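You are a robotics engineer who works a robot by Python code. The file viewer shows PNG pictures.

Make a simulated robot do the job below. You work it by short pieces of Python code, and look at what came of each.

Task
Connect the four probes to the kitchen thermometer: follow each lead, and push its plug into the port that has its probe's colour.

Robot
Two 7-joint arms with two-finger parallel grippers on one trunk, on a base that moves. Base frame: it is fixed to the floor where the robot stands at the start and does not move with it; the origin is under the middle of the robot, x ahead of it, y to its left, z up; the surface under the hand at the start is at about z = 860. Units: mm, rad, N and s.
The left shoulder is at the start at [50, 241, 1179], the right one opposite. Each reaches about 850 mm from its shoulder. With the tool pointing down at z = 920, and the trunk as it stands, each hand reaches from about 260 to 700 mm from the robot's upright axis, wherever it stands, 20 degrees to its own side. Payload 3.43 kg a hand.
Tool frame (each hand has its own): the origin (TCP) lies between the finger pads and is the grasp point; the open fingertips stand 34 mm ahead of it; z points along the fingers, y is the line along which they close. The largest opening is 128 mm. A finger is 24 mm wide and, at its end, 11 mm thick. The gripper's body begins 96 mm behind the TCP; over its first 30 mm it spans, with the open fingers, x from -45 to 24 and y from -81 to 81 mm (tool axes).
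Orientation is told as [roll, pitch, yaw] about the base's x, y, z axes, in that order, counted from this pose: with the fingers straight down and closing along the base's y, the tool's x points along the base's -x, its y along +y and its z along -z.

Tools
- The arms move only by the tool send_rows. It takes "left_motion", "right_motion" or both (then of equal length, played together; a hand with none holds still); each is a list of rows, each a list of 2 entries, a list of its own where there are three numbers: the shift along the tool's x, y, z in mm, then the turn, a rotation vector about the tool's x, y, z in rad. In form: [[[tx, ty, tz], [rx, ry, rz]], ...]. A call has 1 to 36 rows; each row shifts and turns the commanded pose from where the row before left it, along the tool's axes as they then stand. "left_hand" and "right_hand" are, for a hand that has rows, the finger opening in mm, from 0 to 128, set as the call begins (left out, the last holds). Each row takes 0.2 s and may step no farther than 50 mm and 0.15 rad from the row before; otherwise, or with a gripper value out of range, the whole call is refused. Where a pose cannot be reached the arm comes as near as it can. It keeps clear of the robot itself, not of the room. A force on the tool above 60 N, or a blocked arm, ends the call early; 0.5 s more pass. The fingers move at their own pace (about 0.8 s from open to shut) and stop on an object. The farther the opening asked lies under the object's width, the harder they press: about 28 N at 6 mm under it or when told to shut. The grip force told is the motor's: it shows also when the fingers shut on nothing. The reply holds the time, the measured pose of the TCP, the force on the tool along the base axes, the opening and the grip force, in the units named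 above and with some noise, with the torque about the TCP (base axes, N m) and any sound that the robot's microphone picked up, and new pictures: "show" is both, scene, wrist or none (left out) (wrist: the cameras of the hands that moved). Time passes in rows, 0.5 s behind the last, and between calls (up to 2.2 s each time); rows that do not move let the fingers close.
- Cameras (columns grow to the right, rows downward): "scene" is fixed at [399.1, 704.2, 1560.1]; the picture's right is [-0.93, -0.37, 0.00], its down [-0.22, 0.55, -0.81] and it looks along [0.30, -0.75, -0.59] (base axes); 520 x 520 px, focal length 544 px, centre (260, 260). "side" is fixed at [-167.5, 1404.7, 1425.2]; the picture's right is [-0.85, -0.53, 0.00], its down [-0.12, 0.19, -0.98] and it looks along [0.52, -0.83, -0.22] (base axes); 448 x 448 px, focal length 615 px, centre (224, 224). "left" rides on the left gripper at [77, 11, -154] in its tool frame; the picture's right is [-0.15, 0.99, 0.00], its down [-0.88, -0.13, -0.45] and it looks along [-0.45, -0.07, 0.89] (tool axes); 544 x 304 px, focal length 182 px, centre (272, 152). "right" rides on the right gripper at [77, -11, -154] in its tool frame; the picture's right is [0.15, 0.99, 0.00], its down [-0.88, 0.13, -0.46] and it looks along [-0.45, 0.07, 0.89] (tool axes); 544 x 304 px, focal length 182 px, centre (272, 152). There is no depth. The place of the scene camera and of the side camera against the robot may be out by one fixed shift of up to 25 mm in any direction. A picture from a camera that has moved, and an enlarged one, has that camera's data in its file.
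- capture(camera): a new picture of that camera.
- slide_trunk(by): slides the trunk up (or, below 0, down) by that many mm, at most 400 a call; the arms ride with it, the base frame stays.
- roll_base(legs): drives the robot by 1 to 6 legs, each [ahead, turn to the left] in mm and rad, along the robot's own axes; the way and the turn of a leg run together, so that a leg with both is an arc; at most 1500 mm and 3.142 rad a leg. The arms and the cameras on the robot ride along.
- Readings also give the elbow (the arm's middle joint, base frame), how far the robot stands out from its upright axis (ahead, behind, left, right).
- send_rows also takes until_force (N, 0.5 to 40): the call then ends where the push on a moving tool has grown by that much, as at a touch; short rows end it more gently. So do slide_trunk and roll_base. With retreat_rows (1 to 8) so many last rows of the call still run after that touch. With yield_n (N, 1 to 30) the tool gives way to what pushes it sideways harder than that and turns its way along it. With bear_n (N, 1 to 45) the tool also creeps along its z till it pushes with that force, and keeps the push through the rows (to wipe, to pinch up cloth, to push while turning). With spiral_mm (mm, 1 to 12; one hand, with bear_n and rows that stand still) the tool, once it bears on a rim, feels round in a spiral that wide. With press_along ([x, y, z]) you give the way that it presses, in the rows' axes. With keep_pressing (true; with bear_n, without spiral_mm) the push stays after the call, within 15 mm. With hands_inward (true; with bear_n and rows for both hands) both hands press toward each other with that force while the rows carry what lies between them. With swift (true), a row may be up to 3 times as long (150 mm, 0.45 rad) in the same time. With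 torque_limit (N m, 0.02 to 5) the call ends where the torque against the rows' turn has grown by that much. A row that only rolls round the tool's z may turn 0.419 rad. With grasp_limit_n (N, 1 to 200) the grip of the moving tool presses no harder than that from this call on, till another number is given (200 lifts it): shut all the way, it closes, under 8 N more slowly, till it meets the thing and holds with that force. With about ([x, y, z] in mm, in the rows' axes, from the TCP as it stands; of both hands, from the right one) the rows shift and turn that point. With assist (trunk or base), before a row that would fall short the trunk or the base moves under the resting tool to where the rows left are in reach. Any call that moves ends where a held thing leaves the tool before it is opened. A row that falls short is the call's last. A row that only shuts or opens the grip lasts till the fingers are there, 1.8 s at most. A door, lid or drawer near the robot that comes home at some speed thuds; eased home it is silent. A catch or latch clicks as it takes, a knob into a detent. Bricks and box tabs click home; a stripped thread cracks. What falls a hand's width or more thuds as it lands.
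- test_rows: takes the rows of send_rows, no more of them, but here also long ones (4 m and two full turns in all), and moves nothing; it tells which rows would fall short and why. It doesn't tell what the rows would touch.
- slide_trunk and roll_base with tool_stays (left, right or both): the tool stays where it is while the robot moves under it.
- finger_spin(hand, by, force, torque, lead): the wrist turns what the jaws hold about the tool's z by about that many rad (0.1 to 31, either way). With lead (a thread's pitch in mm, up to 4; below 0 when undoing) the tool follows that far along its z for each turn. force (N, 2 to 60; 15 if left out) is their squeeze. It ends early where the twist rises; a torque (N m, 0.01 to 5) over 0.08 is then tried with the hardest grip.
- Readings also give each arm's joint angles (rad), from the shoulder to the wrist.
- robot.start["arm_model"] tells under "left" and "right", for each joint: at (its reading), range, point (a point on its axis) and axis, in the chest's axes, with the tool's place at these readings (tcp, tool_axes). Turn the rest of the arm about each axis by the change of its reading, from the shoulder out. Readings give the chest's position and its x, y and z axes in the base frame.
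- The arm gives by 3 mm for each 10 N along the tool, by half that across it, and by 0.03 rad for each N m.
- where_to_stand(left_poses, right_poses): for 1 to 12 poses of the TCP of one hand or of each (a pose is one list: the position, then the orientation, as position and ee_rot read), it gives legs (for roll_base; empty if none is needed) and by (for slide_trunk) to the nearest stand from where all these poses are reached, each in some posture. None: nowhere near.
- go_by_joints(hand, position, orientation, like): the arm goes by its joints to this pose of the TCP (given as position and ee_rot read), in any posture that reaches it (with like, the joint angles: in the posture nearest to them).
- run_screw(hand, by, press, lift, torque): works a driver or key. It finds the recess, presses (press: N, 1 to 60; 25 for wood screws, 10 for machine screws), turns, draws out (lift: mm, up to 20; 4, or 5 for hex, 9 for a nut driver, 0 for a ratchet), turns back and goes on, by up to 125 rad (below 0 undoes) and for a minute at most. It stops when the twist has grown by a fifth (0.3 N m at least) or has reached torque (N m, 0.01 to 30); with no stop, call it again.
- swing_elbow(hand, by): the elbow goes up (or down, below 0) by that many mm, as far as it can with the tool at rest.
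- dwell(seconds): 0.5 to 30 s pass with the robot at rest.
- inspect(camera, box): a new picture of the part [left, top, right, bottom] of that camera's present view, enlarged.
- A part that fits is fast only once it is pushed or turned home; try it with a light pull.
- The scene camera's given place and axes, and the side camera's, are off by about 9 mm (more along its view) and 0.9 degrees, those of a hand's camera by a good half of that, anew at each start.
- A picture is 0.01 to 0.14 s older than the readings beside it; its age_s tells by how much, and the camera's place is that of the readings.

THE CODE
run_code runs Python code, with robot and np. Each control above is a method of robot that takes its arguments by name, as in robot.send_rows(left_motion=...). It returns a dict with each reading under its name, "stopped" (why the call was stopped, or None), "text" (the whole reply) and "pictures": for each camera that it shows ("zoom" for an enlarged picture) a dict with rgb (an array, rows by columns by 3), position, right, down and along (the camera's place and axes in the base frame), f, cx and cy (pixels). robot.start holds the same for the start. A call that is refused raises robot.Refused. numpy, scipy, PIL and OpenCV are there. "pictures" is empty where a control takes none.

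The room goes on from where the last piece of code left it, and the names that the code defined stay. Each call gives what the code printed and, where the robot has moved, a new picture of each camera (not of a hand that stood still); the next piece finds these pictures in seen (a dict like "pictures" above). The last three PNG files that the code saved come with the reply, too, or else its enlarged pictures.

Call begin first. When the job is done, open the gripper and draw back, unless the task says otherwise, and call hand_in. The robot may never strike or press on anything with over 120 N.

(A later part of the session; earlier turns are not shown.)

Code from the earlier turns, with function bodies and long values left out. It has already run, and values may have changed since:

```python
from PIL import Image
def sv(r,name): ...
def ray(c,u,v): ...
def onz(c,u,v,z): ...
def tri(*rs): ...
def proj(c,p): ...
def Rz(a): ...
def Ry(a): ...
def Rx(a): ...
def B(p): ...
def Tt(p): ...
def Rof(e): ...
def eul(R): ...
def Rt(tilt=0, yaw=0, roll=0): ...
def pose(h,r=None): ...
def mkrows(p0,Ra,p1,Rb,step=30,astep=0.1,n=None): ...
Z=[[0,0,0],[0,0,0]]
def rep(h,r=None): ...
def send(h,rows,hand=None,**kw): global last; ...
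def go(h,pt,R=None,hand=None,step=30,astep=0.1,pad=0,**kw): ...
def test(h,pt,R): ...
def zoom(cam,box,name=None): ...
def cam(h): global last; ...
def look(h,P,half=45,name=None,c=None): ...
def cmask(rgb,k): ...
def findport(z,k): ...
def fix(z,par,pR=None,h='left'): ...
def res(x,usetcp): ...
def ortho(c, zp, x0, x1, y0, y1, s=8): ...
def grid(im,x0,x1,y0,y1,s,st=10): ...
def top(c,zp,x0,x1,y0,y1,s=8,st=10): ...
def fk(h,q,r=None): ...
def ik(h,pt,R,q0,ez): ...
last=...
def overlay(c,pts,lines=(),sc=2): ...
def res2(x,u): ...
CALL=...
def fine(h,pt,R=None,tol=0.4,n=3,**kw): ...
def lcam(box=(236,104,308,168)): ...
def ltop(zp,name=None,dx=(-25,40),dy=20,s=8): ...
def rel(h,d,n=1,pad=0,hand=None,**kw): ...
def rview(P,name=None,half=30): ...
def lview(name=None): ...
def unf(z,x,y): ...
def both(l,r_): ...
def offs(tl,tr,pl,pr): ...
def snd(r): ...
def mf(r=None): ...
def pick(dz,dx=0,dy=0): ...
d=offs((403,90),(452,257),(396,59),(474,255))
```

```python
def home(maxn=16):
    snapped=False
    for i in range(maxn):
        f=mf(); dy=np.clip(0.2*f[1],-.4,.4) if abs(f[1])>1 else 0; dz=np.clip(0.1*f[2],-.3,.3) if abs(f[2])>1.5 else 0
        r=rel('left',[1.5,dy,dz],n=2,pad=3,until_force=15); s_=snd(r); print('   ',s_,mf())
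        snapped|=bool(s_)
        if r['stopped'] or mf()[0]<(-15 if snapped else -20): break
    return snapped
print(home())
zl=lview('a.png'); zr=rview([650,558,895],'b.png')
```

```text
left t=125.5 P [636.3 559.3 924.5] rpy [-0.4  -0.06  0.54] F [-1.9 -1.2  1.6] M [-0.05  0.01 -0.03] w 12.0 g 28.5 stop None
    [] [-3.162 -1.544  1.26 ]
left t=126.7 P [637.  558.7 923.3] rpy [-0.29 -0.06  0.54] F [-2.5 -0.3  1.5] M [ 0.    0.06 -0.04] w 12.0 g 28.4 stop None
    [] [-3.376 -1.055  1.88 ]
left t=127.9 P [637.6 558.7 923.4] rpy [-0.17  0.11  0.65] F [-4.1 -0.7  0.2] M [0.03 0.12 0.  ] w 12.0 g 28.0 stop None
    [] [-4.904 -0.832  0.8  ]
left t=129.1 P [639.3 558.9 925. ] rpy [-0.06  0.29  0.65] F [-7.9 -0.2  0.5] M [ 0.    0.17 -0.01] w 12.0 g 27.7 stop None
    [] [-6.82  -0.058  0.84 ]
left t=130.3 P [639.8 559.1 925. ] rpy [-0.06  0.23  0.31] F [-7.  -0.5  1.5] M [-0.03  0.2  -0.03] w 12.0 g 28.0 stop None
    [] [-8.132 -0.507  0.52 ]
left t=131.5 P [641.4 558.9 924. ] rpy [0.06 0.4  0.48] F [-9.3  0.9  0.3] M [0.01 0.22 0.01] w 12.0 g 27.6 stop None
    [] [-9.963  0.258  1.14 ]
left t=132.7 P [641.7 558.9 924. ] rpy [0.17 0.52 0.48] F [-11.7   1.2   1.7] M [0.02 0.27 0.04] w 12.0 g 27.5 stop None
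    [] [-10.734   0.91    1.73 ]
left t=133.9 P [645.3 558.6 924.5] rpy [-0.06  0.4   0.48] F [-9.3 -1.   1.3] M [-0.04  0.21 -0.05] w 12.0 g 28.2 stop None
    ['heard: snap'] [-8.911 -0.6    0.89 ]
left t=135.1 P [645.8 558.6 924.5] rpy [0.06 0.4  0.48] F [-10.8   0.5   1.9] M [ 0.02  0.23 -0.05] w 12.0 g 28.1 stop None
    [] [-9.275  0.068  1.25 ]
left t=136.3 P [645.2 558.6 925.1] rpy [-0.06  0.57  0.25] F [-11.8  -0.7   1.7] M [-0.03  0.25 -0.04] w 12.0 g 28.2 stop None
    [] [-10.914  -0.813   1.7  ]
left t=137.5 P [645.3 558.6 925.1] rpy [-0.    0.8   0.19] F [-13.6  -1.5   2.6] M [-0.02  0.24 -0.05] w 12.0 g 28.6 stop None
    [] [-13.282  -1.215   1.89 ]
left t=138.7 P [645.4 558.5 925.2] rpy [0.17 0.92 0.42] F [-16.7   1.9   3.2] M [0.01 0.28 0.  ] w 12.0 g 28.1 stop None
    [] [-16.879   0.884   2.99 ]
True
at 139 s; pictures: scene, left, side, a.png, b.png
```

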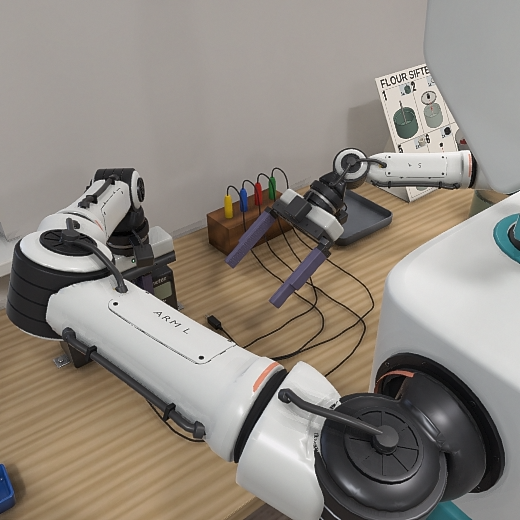

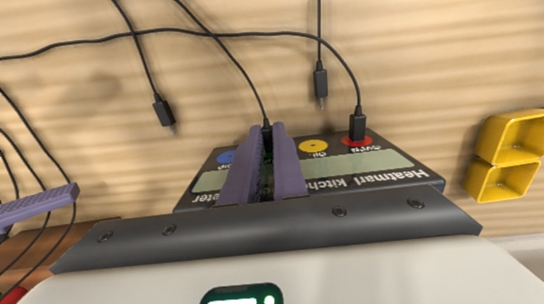

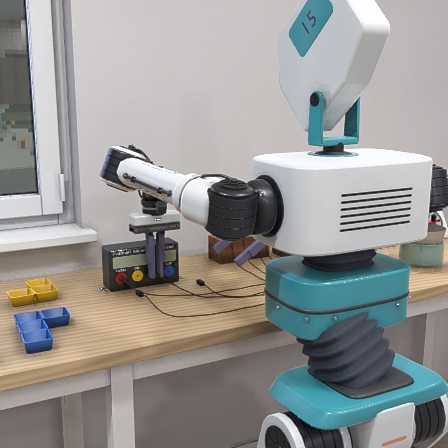

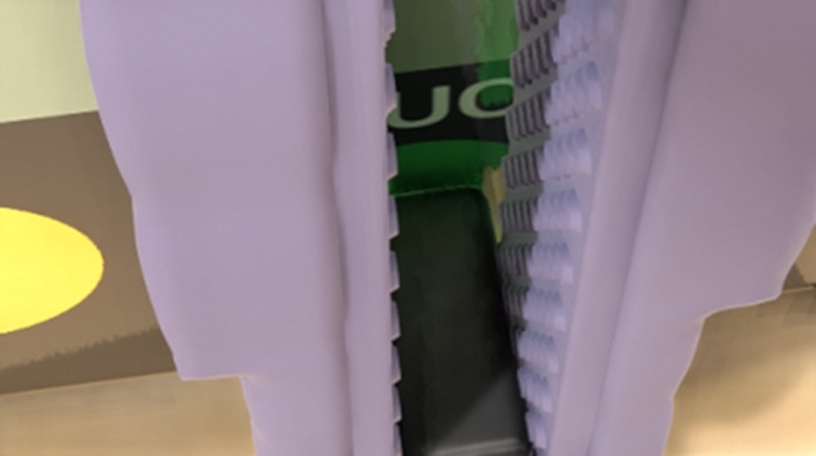

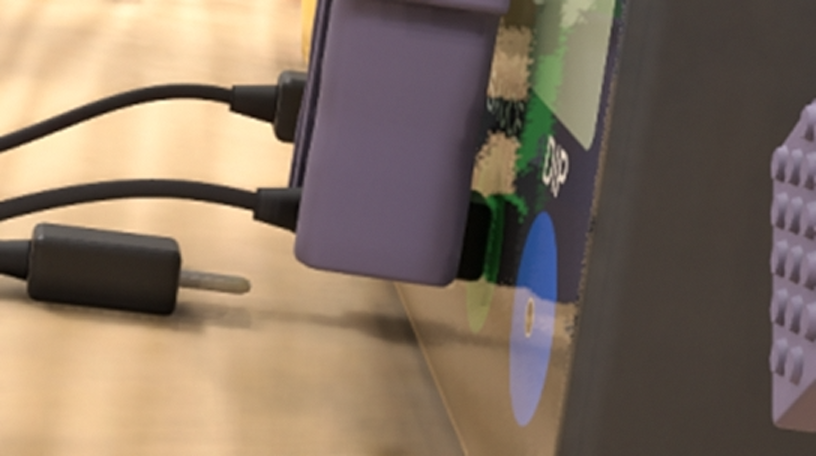

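```python
def release():
    rel('left',[-5.5,0,0],n=4,pad=3); print(mf())
    for i in range(7):
        if mf()[0]>1.5: break
        rel('left',[-1.1,0,0],pad=3); print(mf(),snd(last))
    rel('left',[1.8,0,0],pad=3); print(mf())
    send('left',[Z]*4,hand=22)
    rel('left',[-2,0,45],n=5,pad=1)
release()
zr=rview([650,558,895],'b.png')
go('left',[605,620,968],Rt(0,2.3),step=15,pad=2)
z=zoom('left',[182,40,362,170]); c=fix(z,CALL,pose('left'))
Image.fromarray(top(c,872,520,670,540,700,s=5,st=20)).save('a.png')
```

```text
left t=140.2 P [645.  558.5 924.9] rpy [0.17 0.   0.54] F [-6.2  0.8  1.6] M [ 0.02  0.15 -0.01] w 12.0 g 27.6 stop None
[-6.182  0.855  1.05 ]
left t=141.1 P [645.  558.5 924.9] rpy [0.   0.17 0.48] F [-3.7  1.  -1.1] M [-0.01  0.12 -0.07] w 12.0 g 28.1 stop None
[-4.246  0.266 -1.49 ] []
left t=142.0 P [644.9 558.5 924.8] rpy [ 0.06 -0.06  0.59] F [-2.7  1.  -2.8] M [-0.02  0.13  0.  ] w 12.0 g 27.6 stop None
[-2.042  0.492 -2.36 ] []
left t=142.9 P [644.9 558.5 924.7] rpy [-0.06 -0.17  0.48] F [-0.1  0.2 -2.6] M [0.01 0.04 0.02] w 12.0 g 27.8 stop None
[-0.749  0.594 -3.4  ] []
left t=143.8 P [644.7 558.6 924.7] rpy [-0.11 -0.34  0.42] F [ 2.3 -0.4 -3.3] M [0.02 0.01 0.01] w 12.0 g 27.7 stop None
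[ 2.629 -0.268 -3.56 ] []
left t=144.7 P [644.8 558.5 924.7] rpy [-0.11 -0.23  0.48] F [-0.   0.2 -2.9] M [-0.03  0.05  0.  ] w 12.0 g 28.3 stop None
[ 0.082 -0.102 -2.84 ]
left t=146.1 P [645.8 558.6 926.4] rpy [-0.11 -0.23  0.48] F [-0.7  0.8 -1. ] M [-0.   -0.04 -0.01] w 22.0 g 0.0 stop None
left t=147.5 P [641.7 558.  970.9] rpy [-0.11 -0.34  0.48] F [ 0.5 -0.1  0. ] M [-0.01 -0.02  0.03] w 22.0 g 0.0 stop None
left t=148.9 P [606.6 621.2 967.1] rpy [-0.34  0.06  2.2 ] F [ 0.6 -0.3 -0.1] M [-0.03  0.01  0.02] w 22.0 g 0.1 stop None
at 149 s; pictures: scene, left, side, b.png, a.png
```

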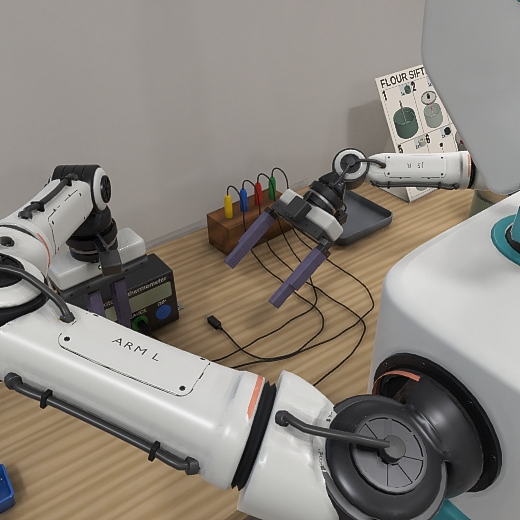

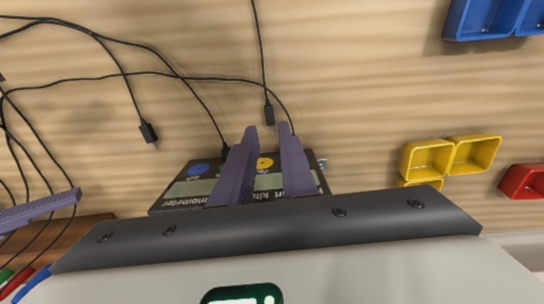

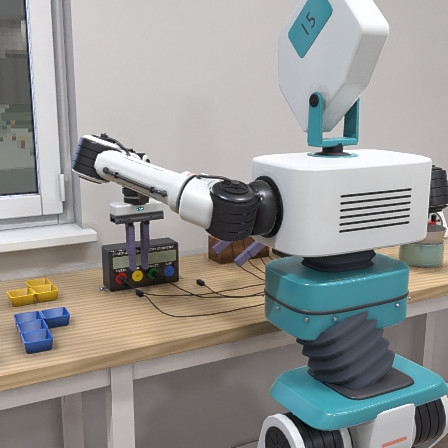

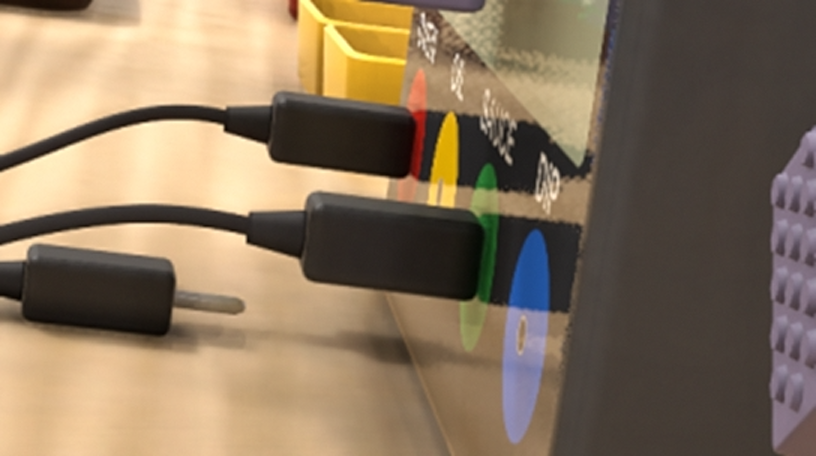

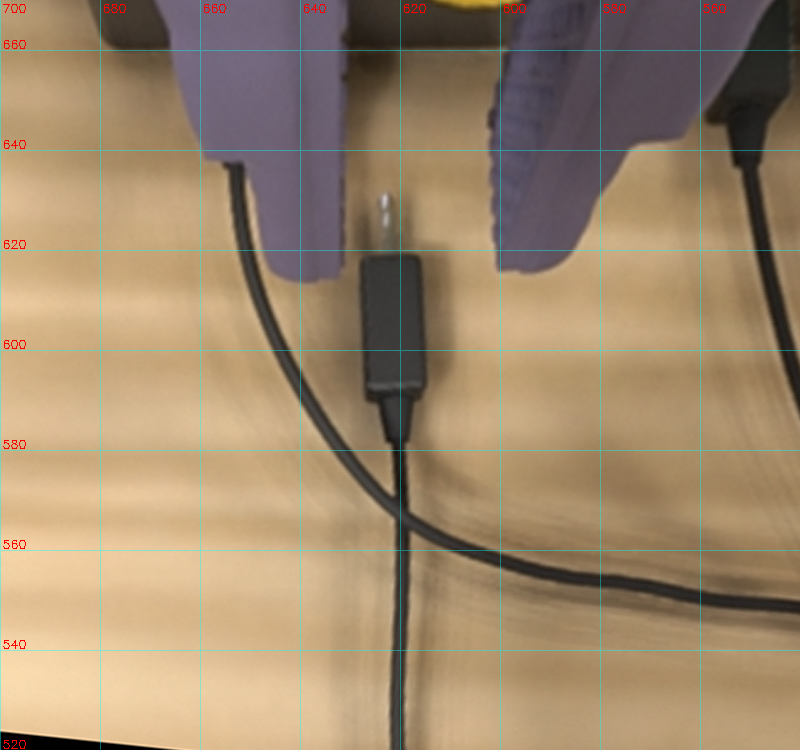

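```python
go('left',[611,620.5,945],Rt(0,2.3),hand=18.5,step=10,pad=2)
go('left',[611,620.5,928],Rt(0,2.3),step=10,pad=2)
p=Tt(pose('left')[0]); z=zoom('left',[226,85,316,160]); c=fix(z,CALL,pose('left'))
Image.fromarray(np.hstack([top(c,zp,565,645,595,665,s=7,st=10) for zp in (872,893)])).save('a.png')
```

```text
left t=150.0 P [611.7 618.3 943.8] rpy [0.46 0.23 2.14] F [0.4 0.3 0.5] M [ 0.01 -0.01 -0.03] w 18.8 g 0.2 stop None
left t=150.9 P [610.1 622.1 928.9] rpy [ 0.11 -0.29  2.66] F [ 0.6 -0.5 -1.1] M [-0.01 -0.01 -0.01] w 18.8 g 0.0 stop None
at 151 s; pictures: scene, left, side, a.png
```

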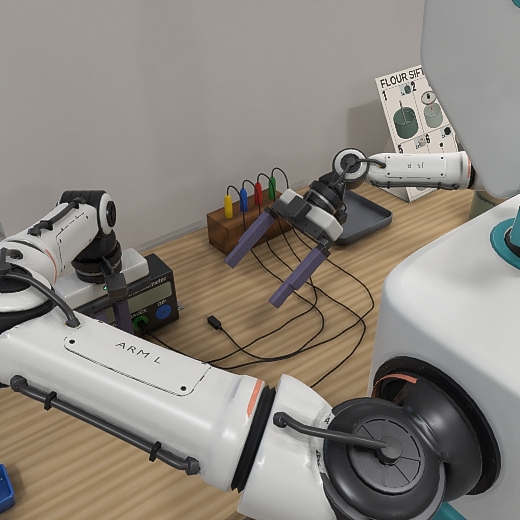

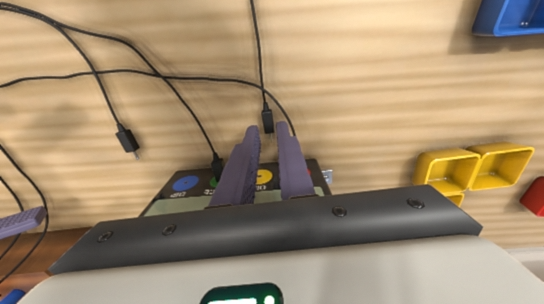

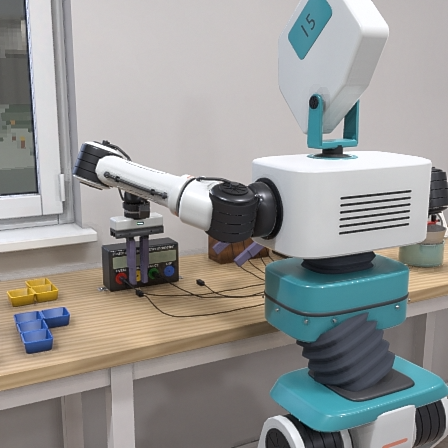

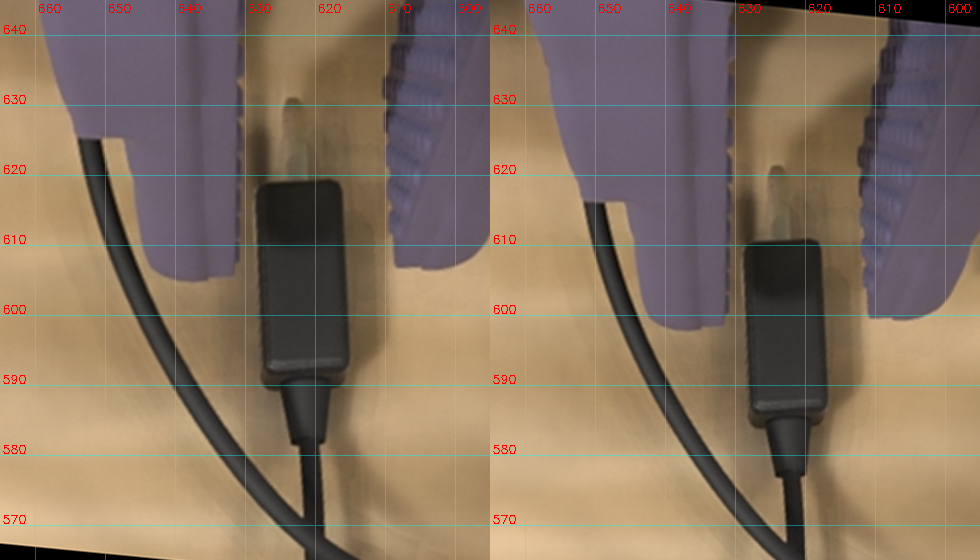

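```python
r=rel('left',[1,-1.0,-30],n=10,pad=1,until_force=3)
if not r['stopped']:
    r=rel('left',[-9.5,0.2,0],n=5,pad=2,until_force=3)
ltop(872,'a.png',dx=(-35,40),dy=30)
zr=rview([605,620,880],'b.png')
```

```text
left t=153.3 P [611.9 621.6 898.8] rpy [ 0.11 -0.29  2.66] F [ 1.3 -0.2  0.3] M [-0.   -0.04  0.05] w 18.8 g 0.0 stop None
left t=154.9 P [602.7 621.5 898.1] rpy [ 0.11 -0.29  2.66] F [-0.2  0.2  0.4] M [-0.01  0.02 -0.03] w 18.8 g 0.1 stop None
at 155 s; pictures: scene, left, side, a.png, b.png
```

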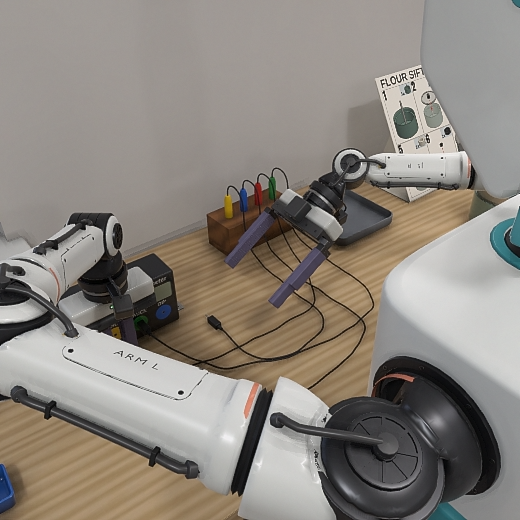

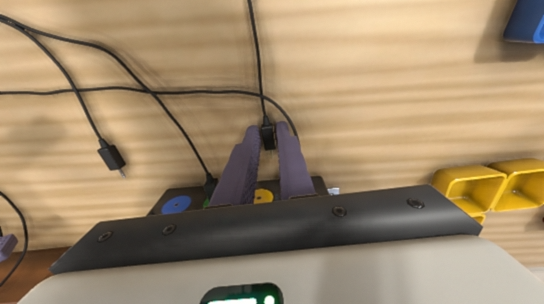

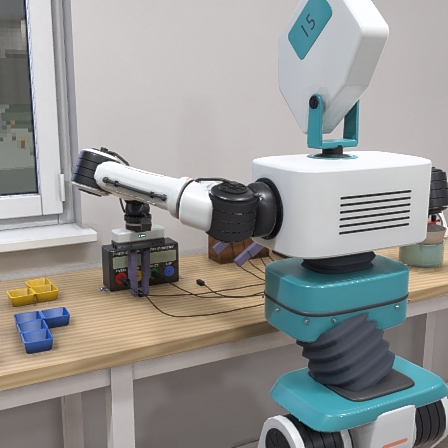

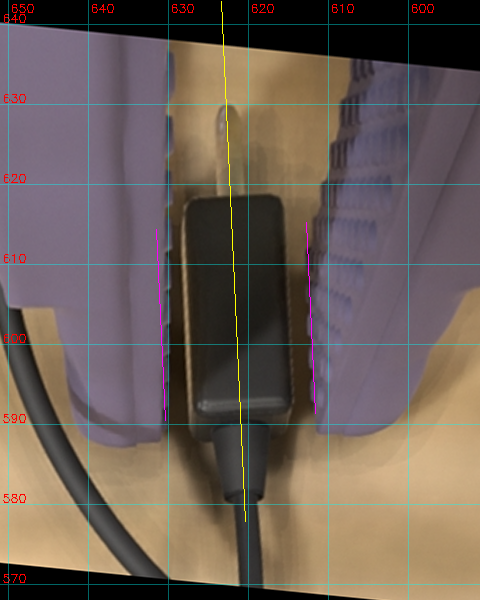

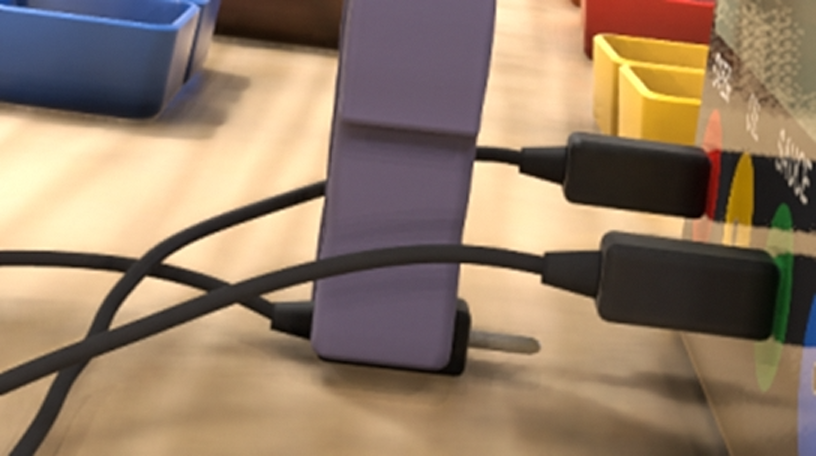

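```python
r=rel('left',[-1.6,0,-2.6],n=2,pad=1,until_force=3)
send('left',[Z]*5,hand=0)
assert 9.5<last['left_gripper_width']<13.5
rel('left',[0,-2,6],n=2)
rel('left',[4,-18,22],n=5,pad=2)
rel('left',[2,-10,22],n=4,pad=2)
zr=rview([600,580,895],'b.png',half=45)
```

```text
left t=155.7 P [600.4 620.2 897.5] rpy [ 0.11 -0.17  2.54] F [-0.2 -0.4  1.1] M [0.   0.   0.02] w 18.8 g 0.0 stop None
left t=157.3 P [600.4 620.2 897.3] rpy [ 0.11 -0.17  2.54] F [0.4 0.  0.1] M [ 0.01 -0.01  0.02] w 11.9 g 27.7 stop None
left t=158.2 P [600.8 619.3 902.2] rpy [ 0.11 -0.17  2.54] F [0.9 0.2 0.2] M [ 0.03  0.01 -0.01] w 11.9 g 28.3 stop None
left t=159.6 P [604.5 600.6 924.1] rpy [ 0.11 -0.23  2.66] F [-0.1 -0.1 -0.3] M [-0.02  0.02 -0.04] w 11.9 g 27.7 stop None
left t=160.9 P [607.6 590.4 946.5] rpy [ 0.17 -0.29  2.66] F [-0.2 -0.2  0.3] M [ 0.    0.   -0.03] w 11.9 g 27.5 stop None
at 161 s; pictures: scene, left, side, b.png
```

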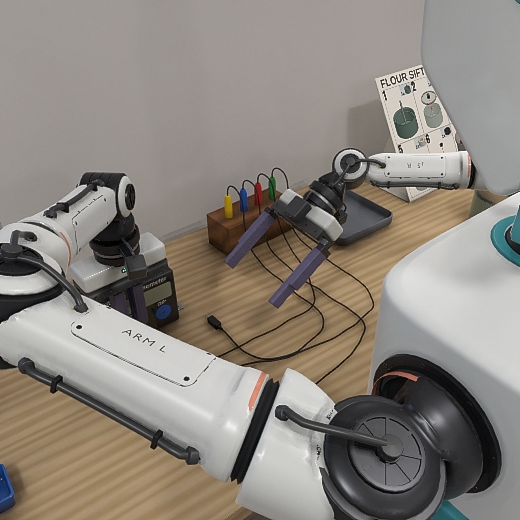

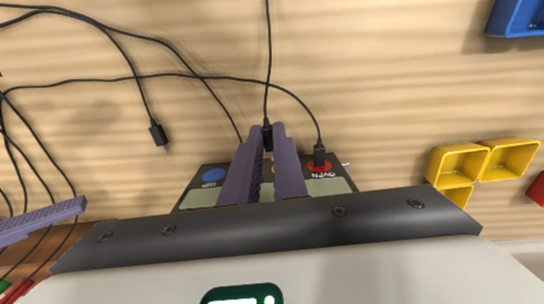

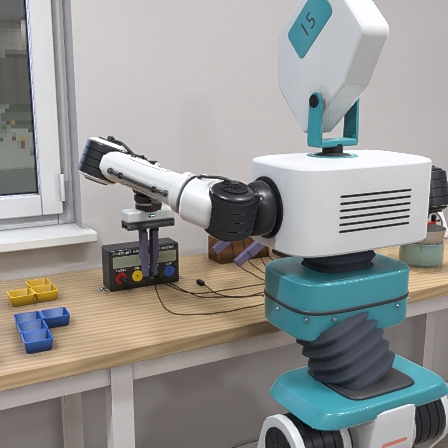

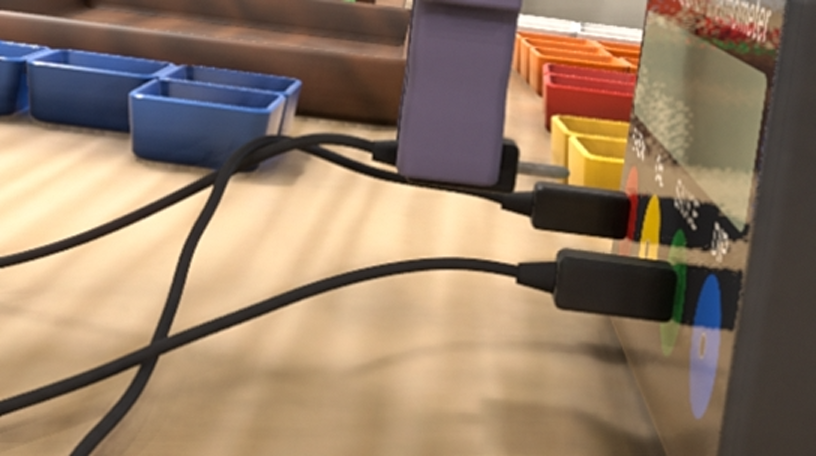

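```python
r=go('left',[615,512.5,944],Rt(0.25,0.3),step=6,pad=2,until_force=4)
zr=rview([600,530,895],'c.png',half=55)
if not r['stopped']:
    r=go('left',[622,512.5,926],Rt(0.25,0.3),step=5,pad=2,until_force=4)
zl=lview('a.png'); zr=rview([645,512,895],'b.png')
```

```text
left t=164.6 P [613.5 513.1 944. ] rpy [-0.52 -0.29  0.19] F [-0.4  0.2 -0.1] M [-0.01  0.    0.01] w 11.9 g 28.3 stop None
left t=166.0 P [621.6 513.9 925.2] rpy [ 0.17 -0.29  0.13] F [ 0.   0.1 -1.2] M [ 0.04  0.   -0.02] w 11.9 g 28.0 stop None
at 166 s; pictures: scene, left, side, c.png, a.png, b.png
```

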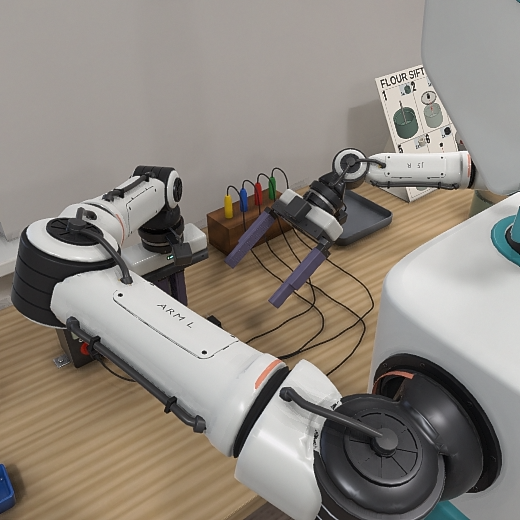

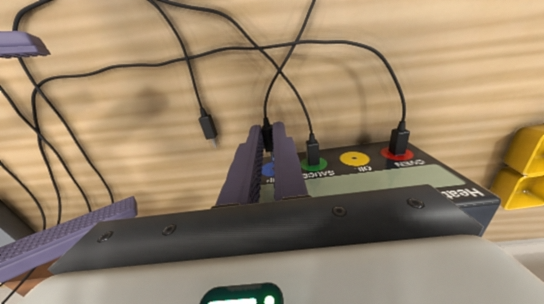

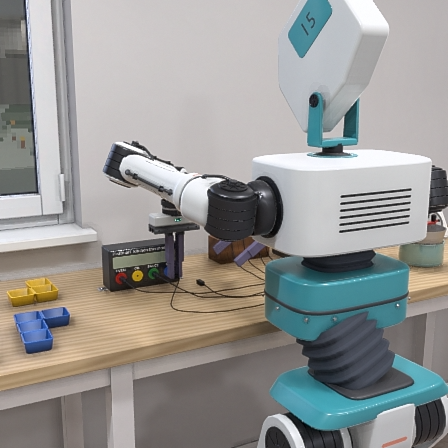

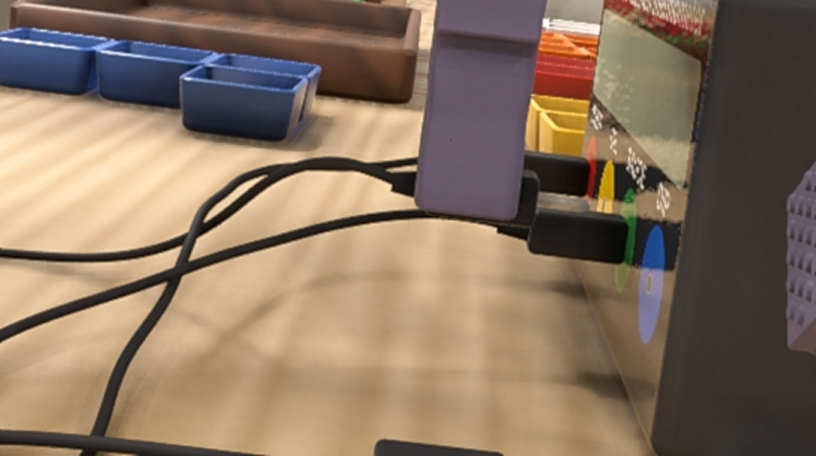

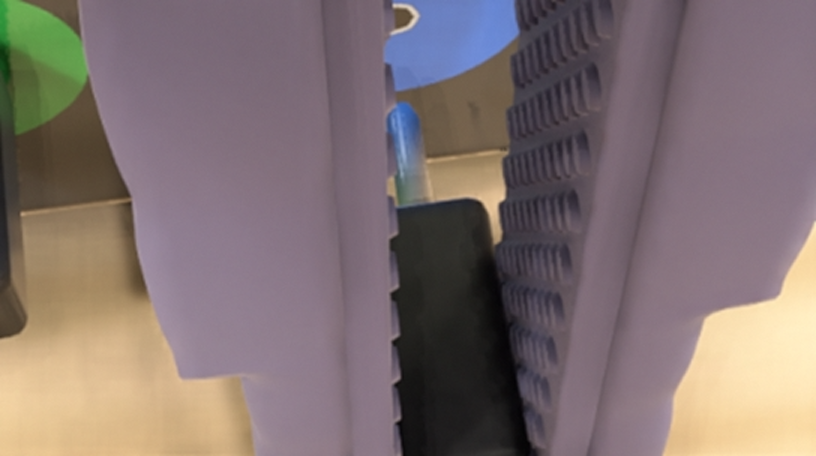

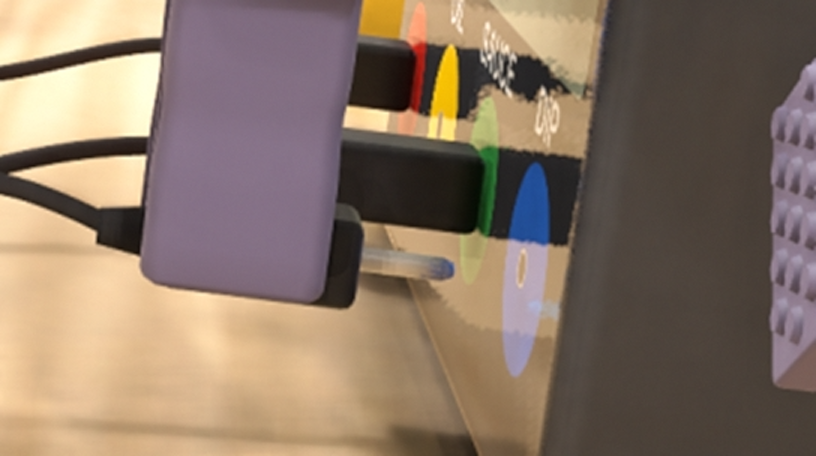

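```python
d=offs((404,101),(454,269),(394,19),(521,268))
rel('left',[d[0]-3.5,d[1],d[2]],n=4,pad=2)
zl=lview('a.png'); zr=rview([650,512,895],'b.png')
```

```text
tip [654.161 513.048 891.355] [1.46 1.46] port [663.275 512.841 892.816] [1.41 1.41] d [ 9.114 -0.207  1.461]
left t=167.3 P [627.2 513.  927.4] rpy [ 0.17 -0.29  0.13] F [-0.1 -0.3 -0.3] M [ 0.02 -0.02  0.01] w 11.9 g 28.2 stop None
at 167 s; pictures: scene, left, side, a.png, b.png
```

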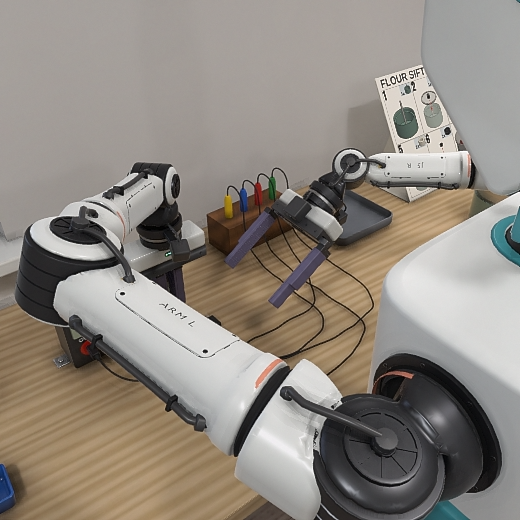

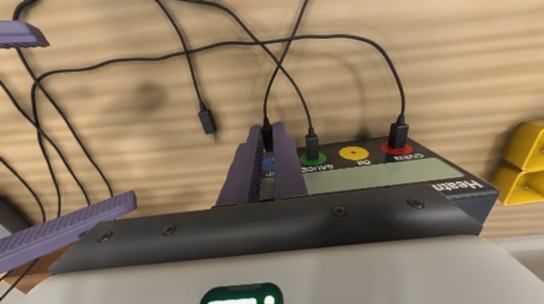

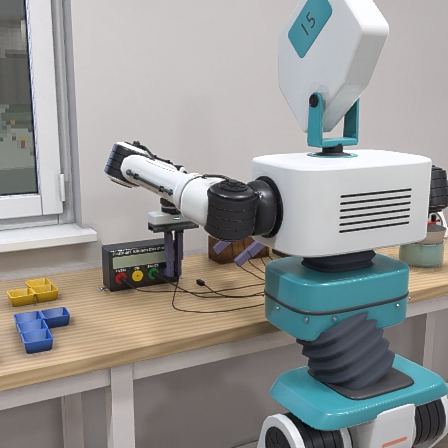

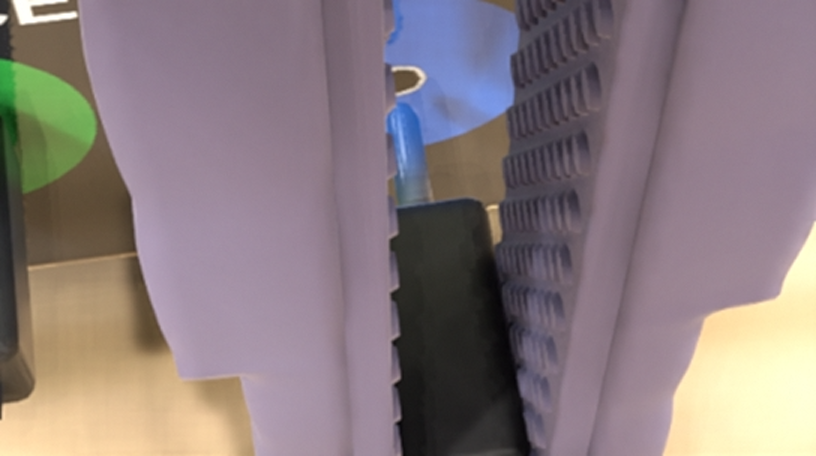

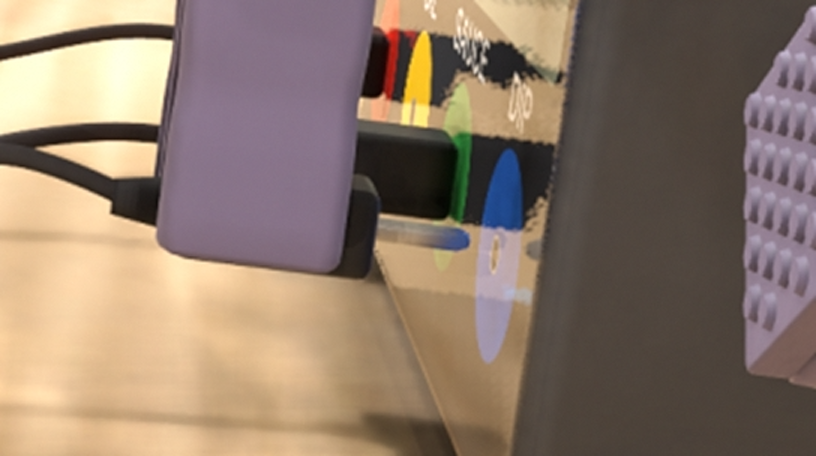

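```python
d=offs((404,101),(470,239),(402,80),(494,254))
rel('left',[1.0,d[1]*0.7,d[2]*0.6],n=1,pad=3)
zl=lview('a.png'); zr=rview([650,512,895],'b.png')
```

```text
tip [659.337 512.633 894.446] [1.11 1.11] port [662.87  512.372 892.807] [1.07 1.07] d [ 3.534 -0.261 -1.639]
left t=168.2 P [629.7 513.8 926.4] rpy [ 0.17 -0.29  0.13] F [1.1 0.4 0.4] M [ 0.03  0.03 -0.01] w 11.9 g 28.3 stop None
at 168 s; pictures: scene, side, a.png, b.png
```

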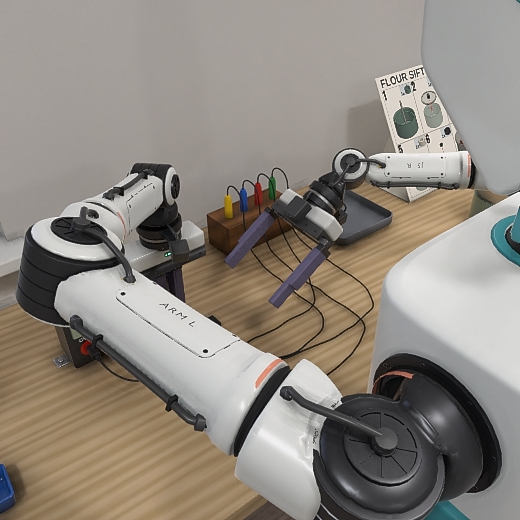

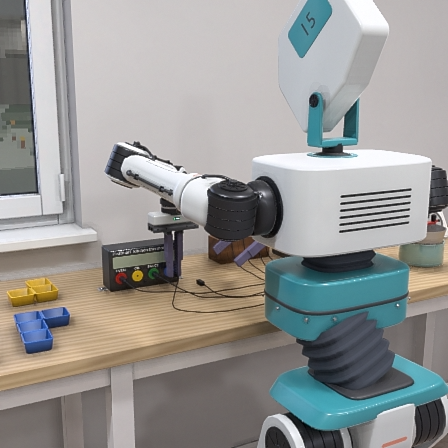

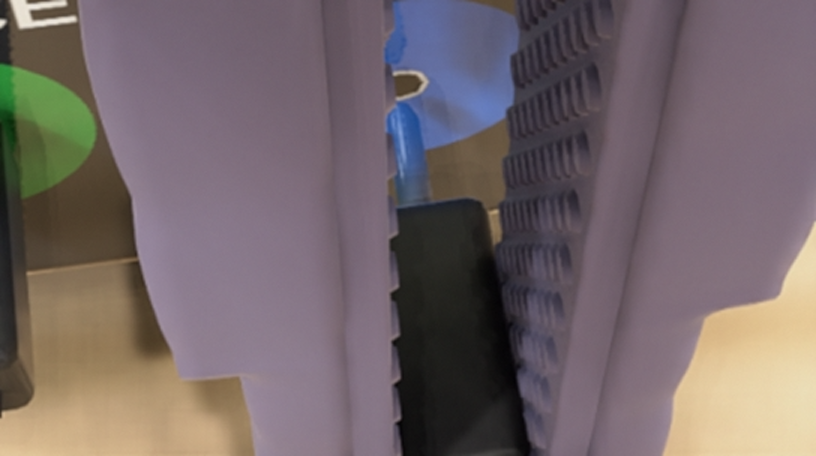

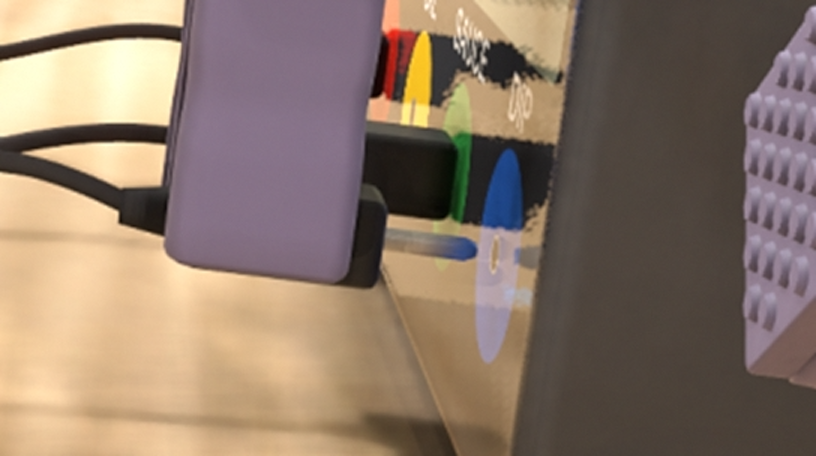

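```python
d=offs((404,101),(477,250),(404,85),(494,254))
rel('left',[0.5,d[1]*0.7,d[2]*0.7],pad=1)
r=rel('left',[7,0,0],n=7,pad=3,until_force=6)
if not r['stopped'] and mf()[0]>-5.5: print(home())
zl=lview('a.png'); zr=rview([650,512,895],'b.png')
```

```text
tip [661.288 512.82  893.378] [1.94 1.94] port [663.51  512.535 893.124] [1.77 1.77] d [ 2.223 -0.285 -0.254]
left t=168.7 P [629.8 513.9 926.6] rpy [ 0.17 -0.29  0.13] F [-0.2 -0.4 -0.3] M [0.01 0.01 0.01] w 11.9 g 28.1 stop None
left t=170.9 P [634.7 512.5 926.5] rpy [ 0.06 -0.    0.19] F [-2.4  0.7 -0.7] M [-0.01  0.1   0.06] w 11.9 g 27.7 stop None
left t=172.1 P [638.2 512.4 927.2] rpy [0.17 0.06 0.19] F [-3.7  1.4  0.2] M [0.04 0.08 0.02] w 11.9 g 27.8 stop None
    [] [-4.026  0.903  0.11 ]
left t=173.3 P [637.6 512.7 925.9] rpy [0.17 0.   0.19] F [-2.2  2.   0.3] M [0.04 0.08 0.03] w 11.9 g 28.1 stop None
    [] [-3.198  0.712  0.43 ]
left t=174.5 P [638.  512.7 926. ] rpy [0.17 0.06 0.19] F [-4.4  1.7  1.1] M [0.03 0.09 0.03] w 11.9 g 27.7 stop None
    [] [-3.96   0.849  1.03 ]
left t=175.7 P [638.1 512.7 926. ] rpy [0.29 0.11 0.13] F [-5.2  1.7  0.6] M [0.02 0.13 0.03] w 11.9 g 28.1 stop None
    [] [-4.649  1.061  0.57 ]
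left t=176.9 P [640.6 512.7 927.1] rpy [0.29 0.23 0.13] F [-6.2  1.5  0.6] M [-0.    0.16  0.01] w 11.9 g 28.1 stop None
    [] [-6.953  1.287  1.12 ]
left t=178.1 P [639.7 511.7 927.1] rpy [0.17 0.4  0.13] F [-9.   1.4  1.2] M [0.07 0.2  0.06] w 11.9 g 27.6 stop None
    [] [-8.98   1.892  1.26 ]
left t=179.3 P [641.9 512.4 927.1] rpy [0.11 0.52 0.13] F [-12.4   0.4   2.5] M [0.02 0.25 0.01] w 11.9 g 28.3 stop None
    [] [-11.91    0.806   2.65 ]
left t=180.5 P [644.6 512.7 927.1] rpy [0.23 0.23 0.13] F [-9.1  0.6  1.5] M [0.01 0.22 0.03] w 11.9 g 28.0 stop None
    ['heard: snap'] [-9.38   1.486  2.13 ]
left t=181.7 P [646.  513.2 926.5] rpy [0.11 0.46 0.19] F [-10.6   0.9   0.3] M [ 0.04  0.21 -0.01] w 11.9 g 27.6 stop None
    [] [-9.762  0.49   0.64 ]
left t=182.9 P [646.1 513.3 926.5] rpy [0.11 0.57 0.19] F [-11.1   1.    1. ] M [-0.    0.29  0.01] w 11.9 g 27.8 stop None
    [] [-11.419   0.477   0.89 ]
left t=184.1 P [646.3 513.2 926.6] rpy [0.17 0.86 0.08] F [-14.7  -0.3   1.9] M [0.02 0.31 0.01] w 11.9 g 28.5 stop None
    [] [-14.243   0.782   1.6  ]
left t=185.3 P [646.4 513.3 926.7] rpy [ 0.17  0.92 -0.04] F [-17.    0.3   2.6] M [-0.03  0.34  0.03] w 11.9 g 28.1 stop None
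    [] [-16.455   0.471   1.65 ]
True
at 185 s; pictures: scene, left, side, a.png, b.png
```

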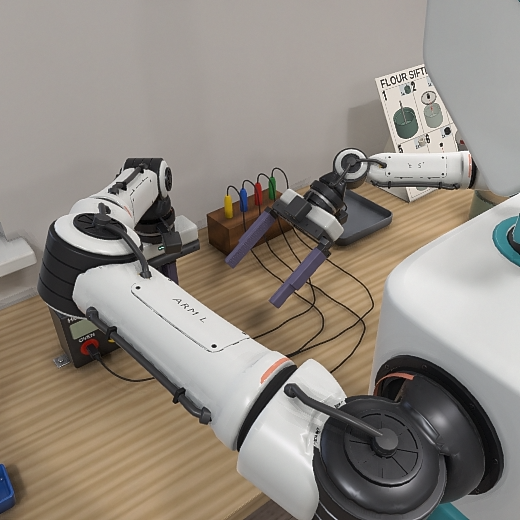

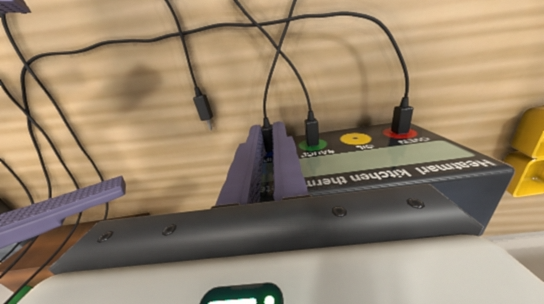

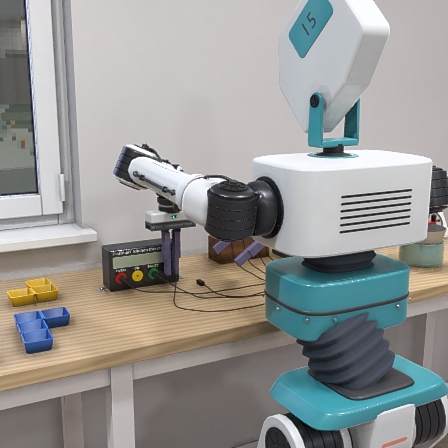

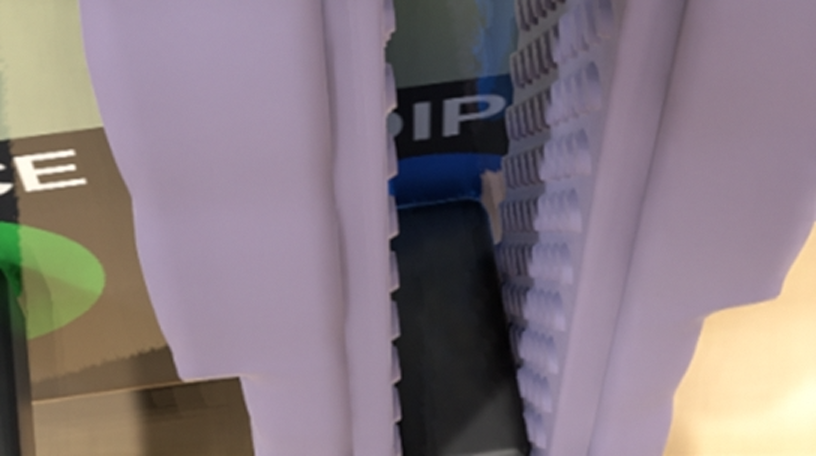

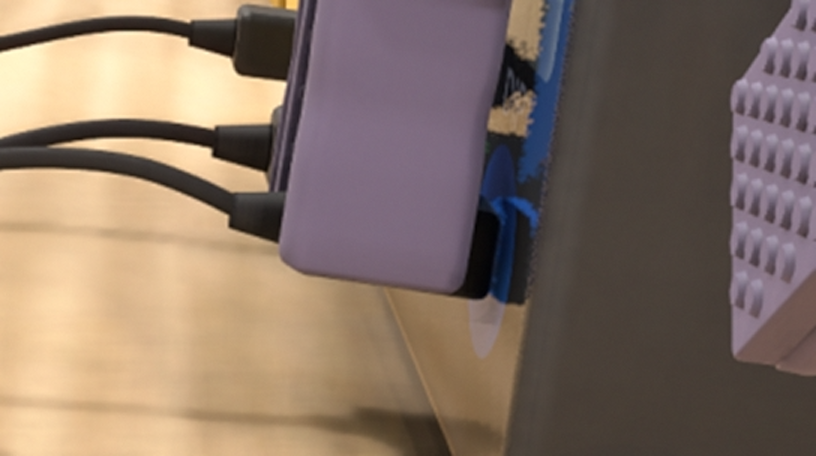

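```python
release()
zr=rview([650,512,895],'b.png')
go('right',[575,285,975],Rt(55,86),step=20)
go('left',[608,441,965],Rt(0,2.3),hand=26,step=15,pad=2)
go('left',[608,441,925],Rt(0,2.3),step=10,pad=2)
ltop(872,'a.png',dx=(-35,40),dy=30)
```

```text
left t=186.8 P [646.  513.2 926.4] rpy [0.11 0.34 0.08] F [-7.9 -0.8 -0.5] M [0.05 0.2  0.04] w 11.9 g 28.0 stop None
[-8.193 -0.103  0.45 ]
left t=187.7 P [645.9 513.3 926.3] rpy [0.11 0.17 0.13] F [-3.7 -0.5 -2. ] M [-0.01  0.18  0.  ] w 11.9 g 28.2 stop None
[-4.126 -0.958 -1.47 ] []
left t=188.6 P [645.9 513.2 926.3] rpy [0.17 0.   0.08] F [-3.2  0.3 -2. ] M [-0.02  0.13 -0.03] w 11.9 g 28.4 stop None
[-2.704  0.259 -1.68 ] []
left t=189.5 P [645.8 513.3 926.2] rpy [ 0.11 -0.17  0.13] F [-0.8 -0.  -3.7] M [0.01 0.11 0.01] w 11.9 g 27.7 stop None
[-0.232 -0.158 -3.17 ] []
left t=190.4 P [645.6 513.3 926.1] rpy [-0.06 -0.34  0.08] F [ 2.  -0.9 -2.4] M [-0.07  0.05 -0.05] w 11.9 g 27.7 stop None
[ 2.112 -1.111 -3.36 ] []
left t=191.3 P [645.8 513.4 926.2] rpy [ 0.   -0.11  0.25] F [-1.7 -2.9 -2.9] M [-0.03  0.12 -0.05] w 11.9 g 27.8 stop None
[-1.513 -1.836 -2.5  ]
left t=192.7 P [644.8 515.1 927.6] rpy [ 0.29 -0.34  0.13] F [ 0.2 -0.5  0.7] M [-0.02 -0.   -0.02] w 21.7 g 0.1 stop None
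left t=194.2 P [644.4 513.4 970. ] rpy [ 0.29 -0.34  0.13] F [ 0.2 -0.2  0.4] M [-0.02  0.03 -0.02] w 21.7 g 0.1 stop None
right t=195.3 P [575.4 286.1 977.8] rpy [  0.17 -55.06  86.08] F [-0.3 -0.1 -0.6] M [ 0.03 -0.01  0.  ] w 128.0 g 0.1 stop None
left t=197.0 P [606.2 440.1 968.9] rpy [-0.34  0.29  2.25] F [0.3 0.5 0.2] M [-0.   -0.04 -0.01] w 25.9 g 0.0 stop None
left t=198.5 P [608.9 441.3 923.4] rpy [ 0.17 -0.06  2.2 ] F [0.2 0.5 0. ] M [ 0.01 -0.01 -0.01] w 25.9 g 0.0 stop None
at 199 s; pictures: scene, right, left, side, b.png, a.png
```

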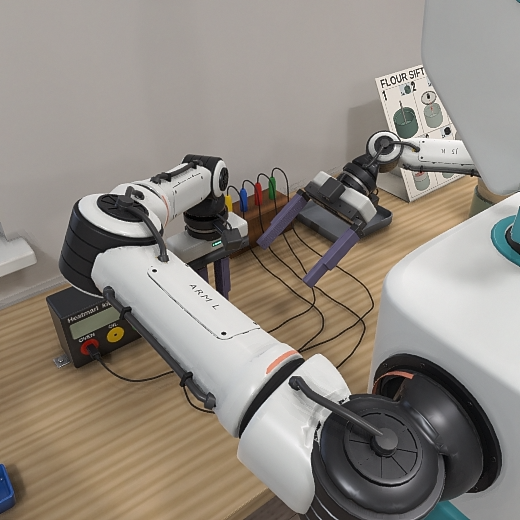

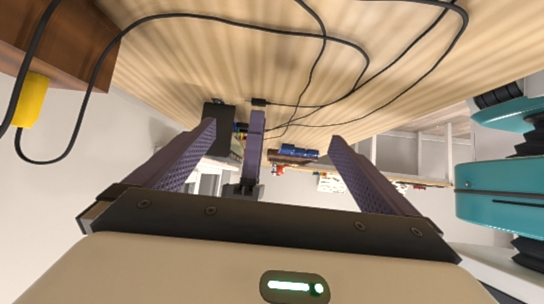

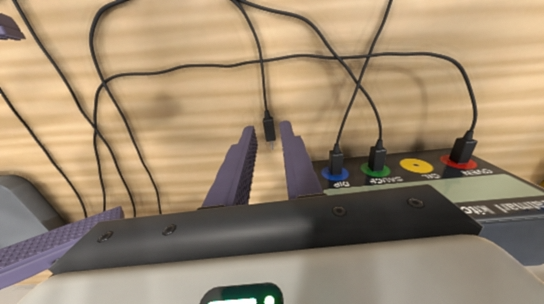

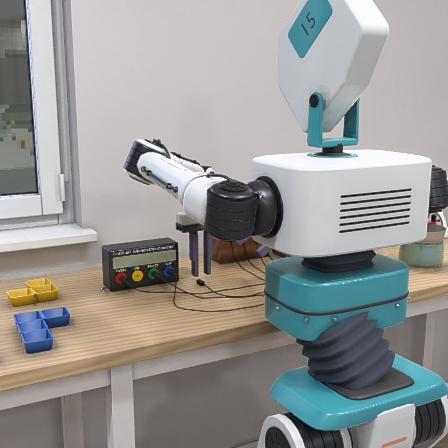

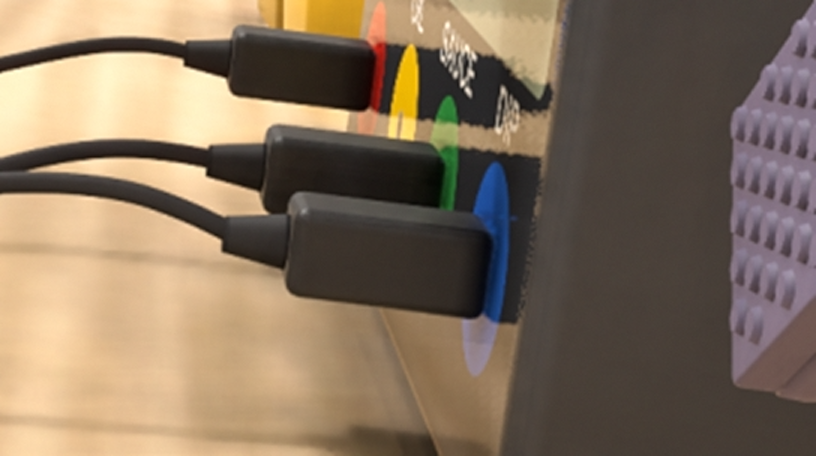

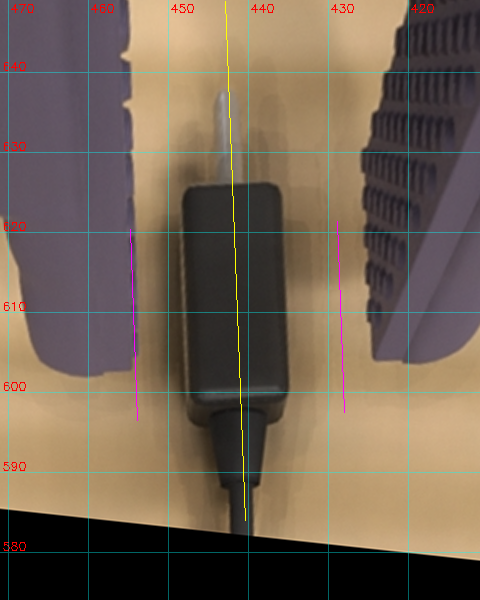

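```python
pick(-27.3,-0.7,0.3)
rel('left',[0,0,70],n=10,pad=2)
r=go('left',[608,520,965],Rt(0.1,0.3),step=8,pad=2,until_force=3)
zr=rview([570,520,895],'b.png',half=70)
```

```text
left t=200.3 P [609.3 441.  896.5] rpy [ 0.17 -0.06  2.2 ] F [-0.4 -0.3 -0.9] M [ 0.03 -0.03 -0.02] w 25.9 g 0.0 stop None
left t=202.1 P [609.2 441.  896.5] rpy [ 0.17 -0.06  2.2 ] F [ 0.4  0.8 -0.2] M [-0.01  0.01  0.  ] w 12.0 g 28.2 stop None
left t=204.6 P [609.1 441.3 968. ] rpy [ 0.17 -0.06  2.2 ] F [-0.5  0.1 -0.6] M [ 0.02 -0.01 -0.02] w 12.0 g 28.6 stop None
left t=208.4 P [607.6 519.6 962.8] rpy [-0.06 -0.06  0.76] F [ 0.4  0.  -0.9] M [-0.01  0.03 -0.01] w 12.0 g 27.8 stop None
at 208 s; pictures: scene, left, side, b.png
```

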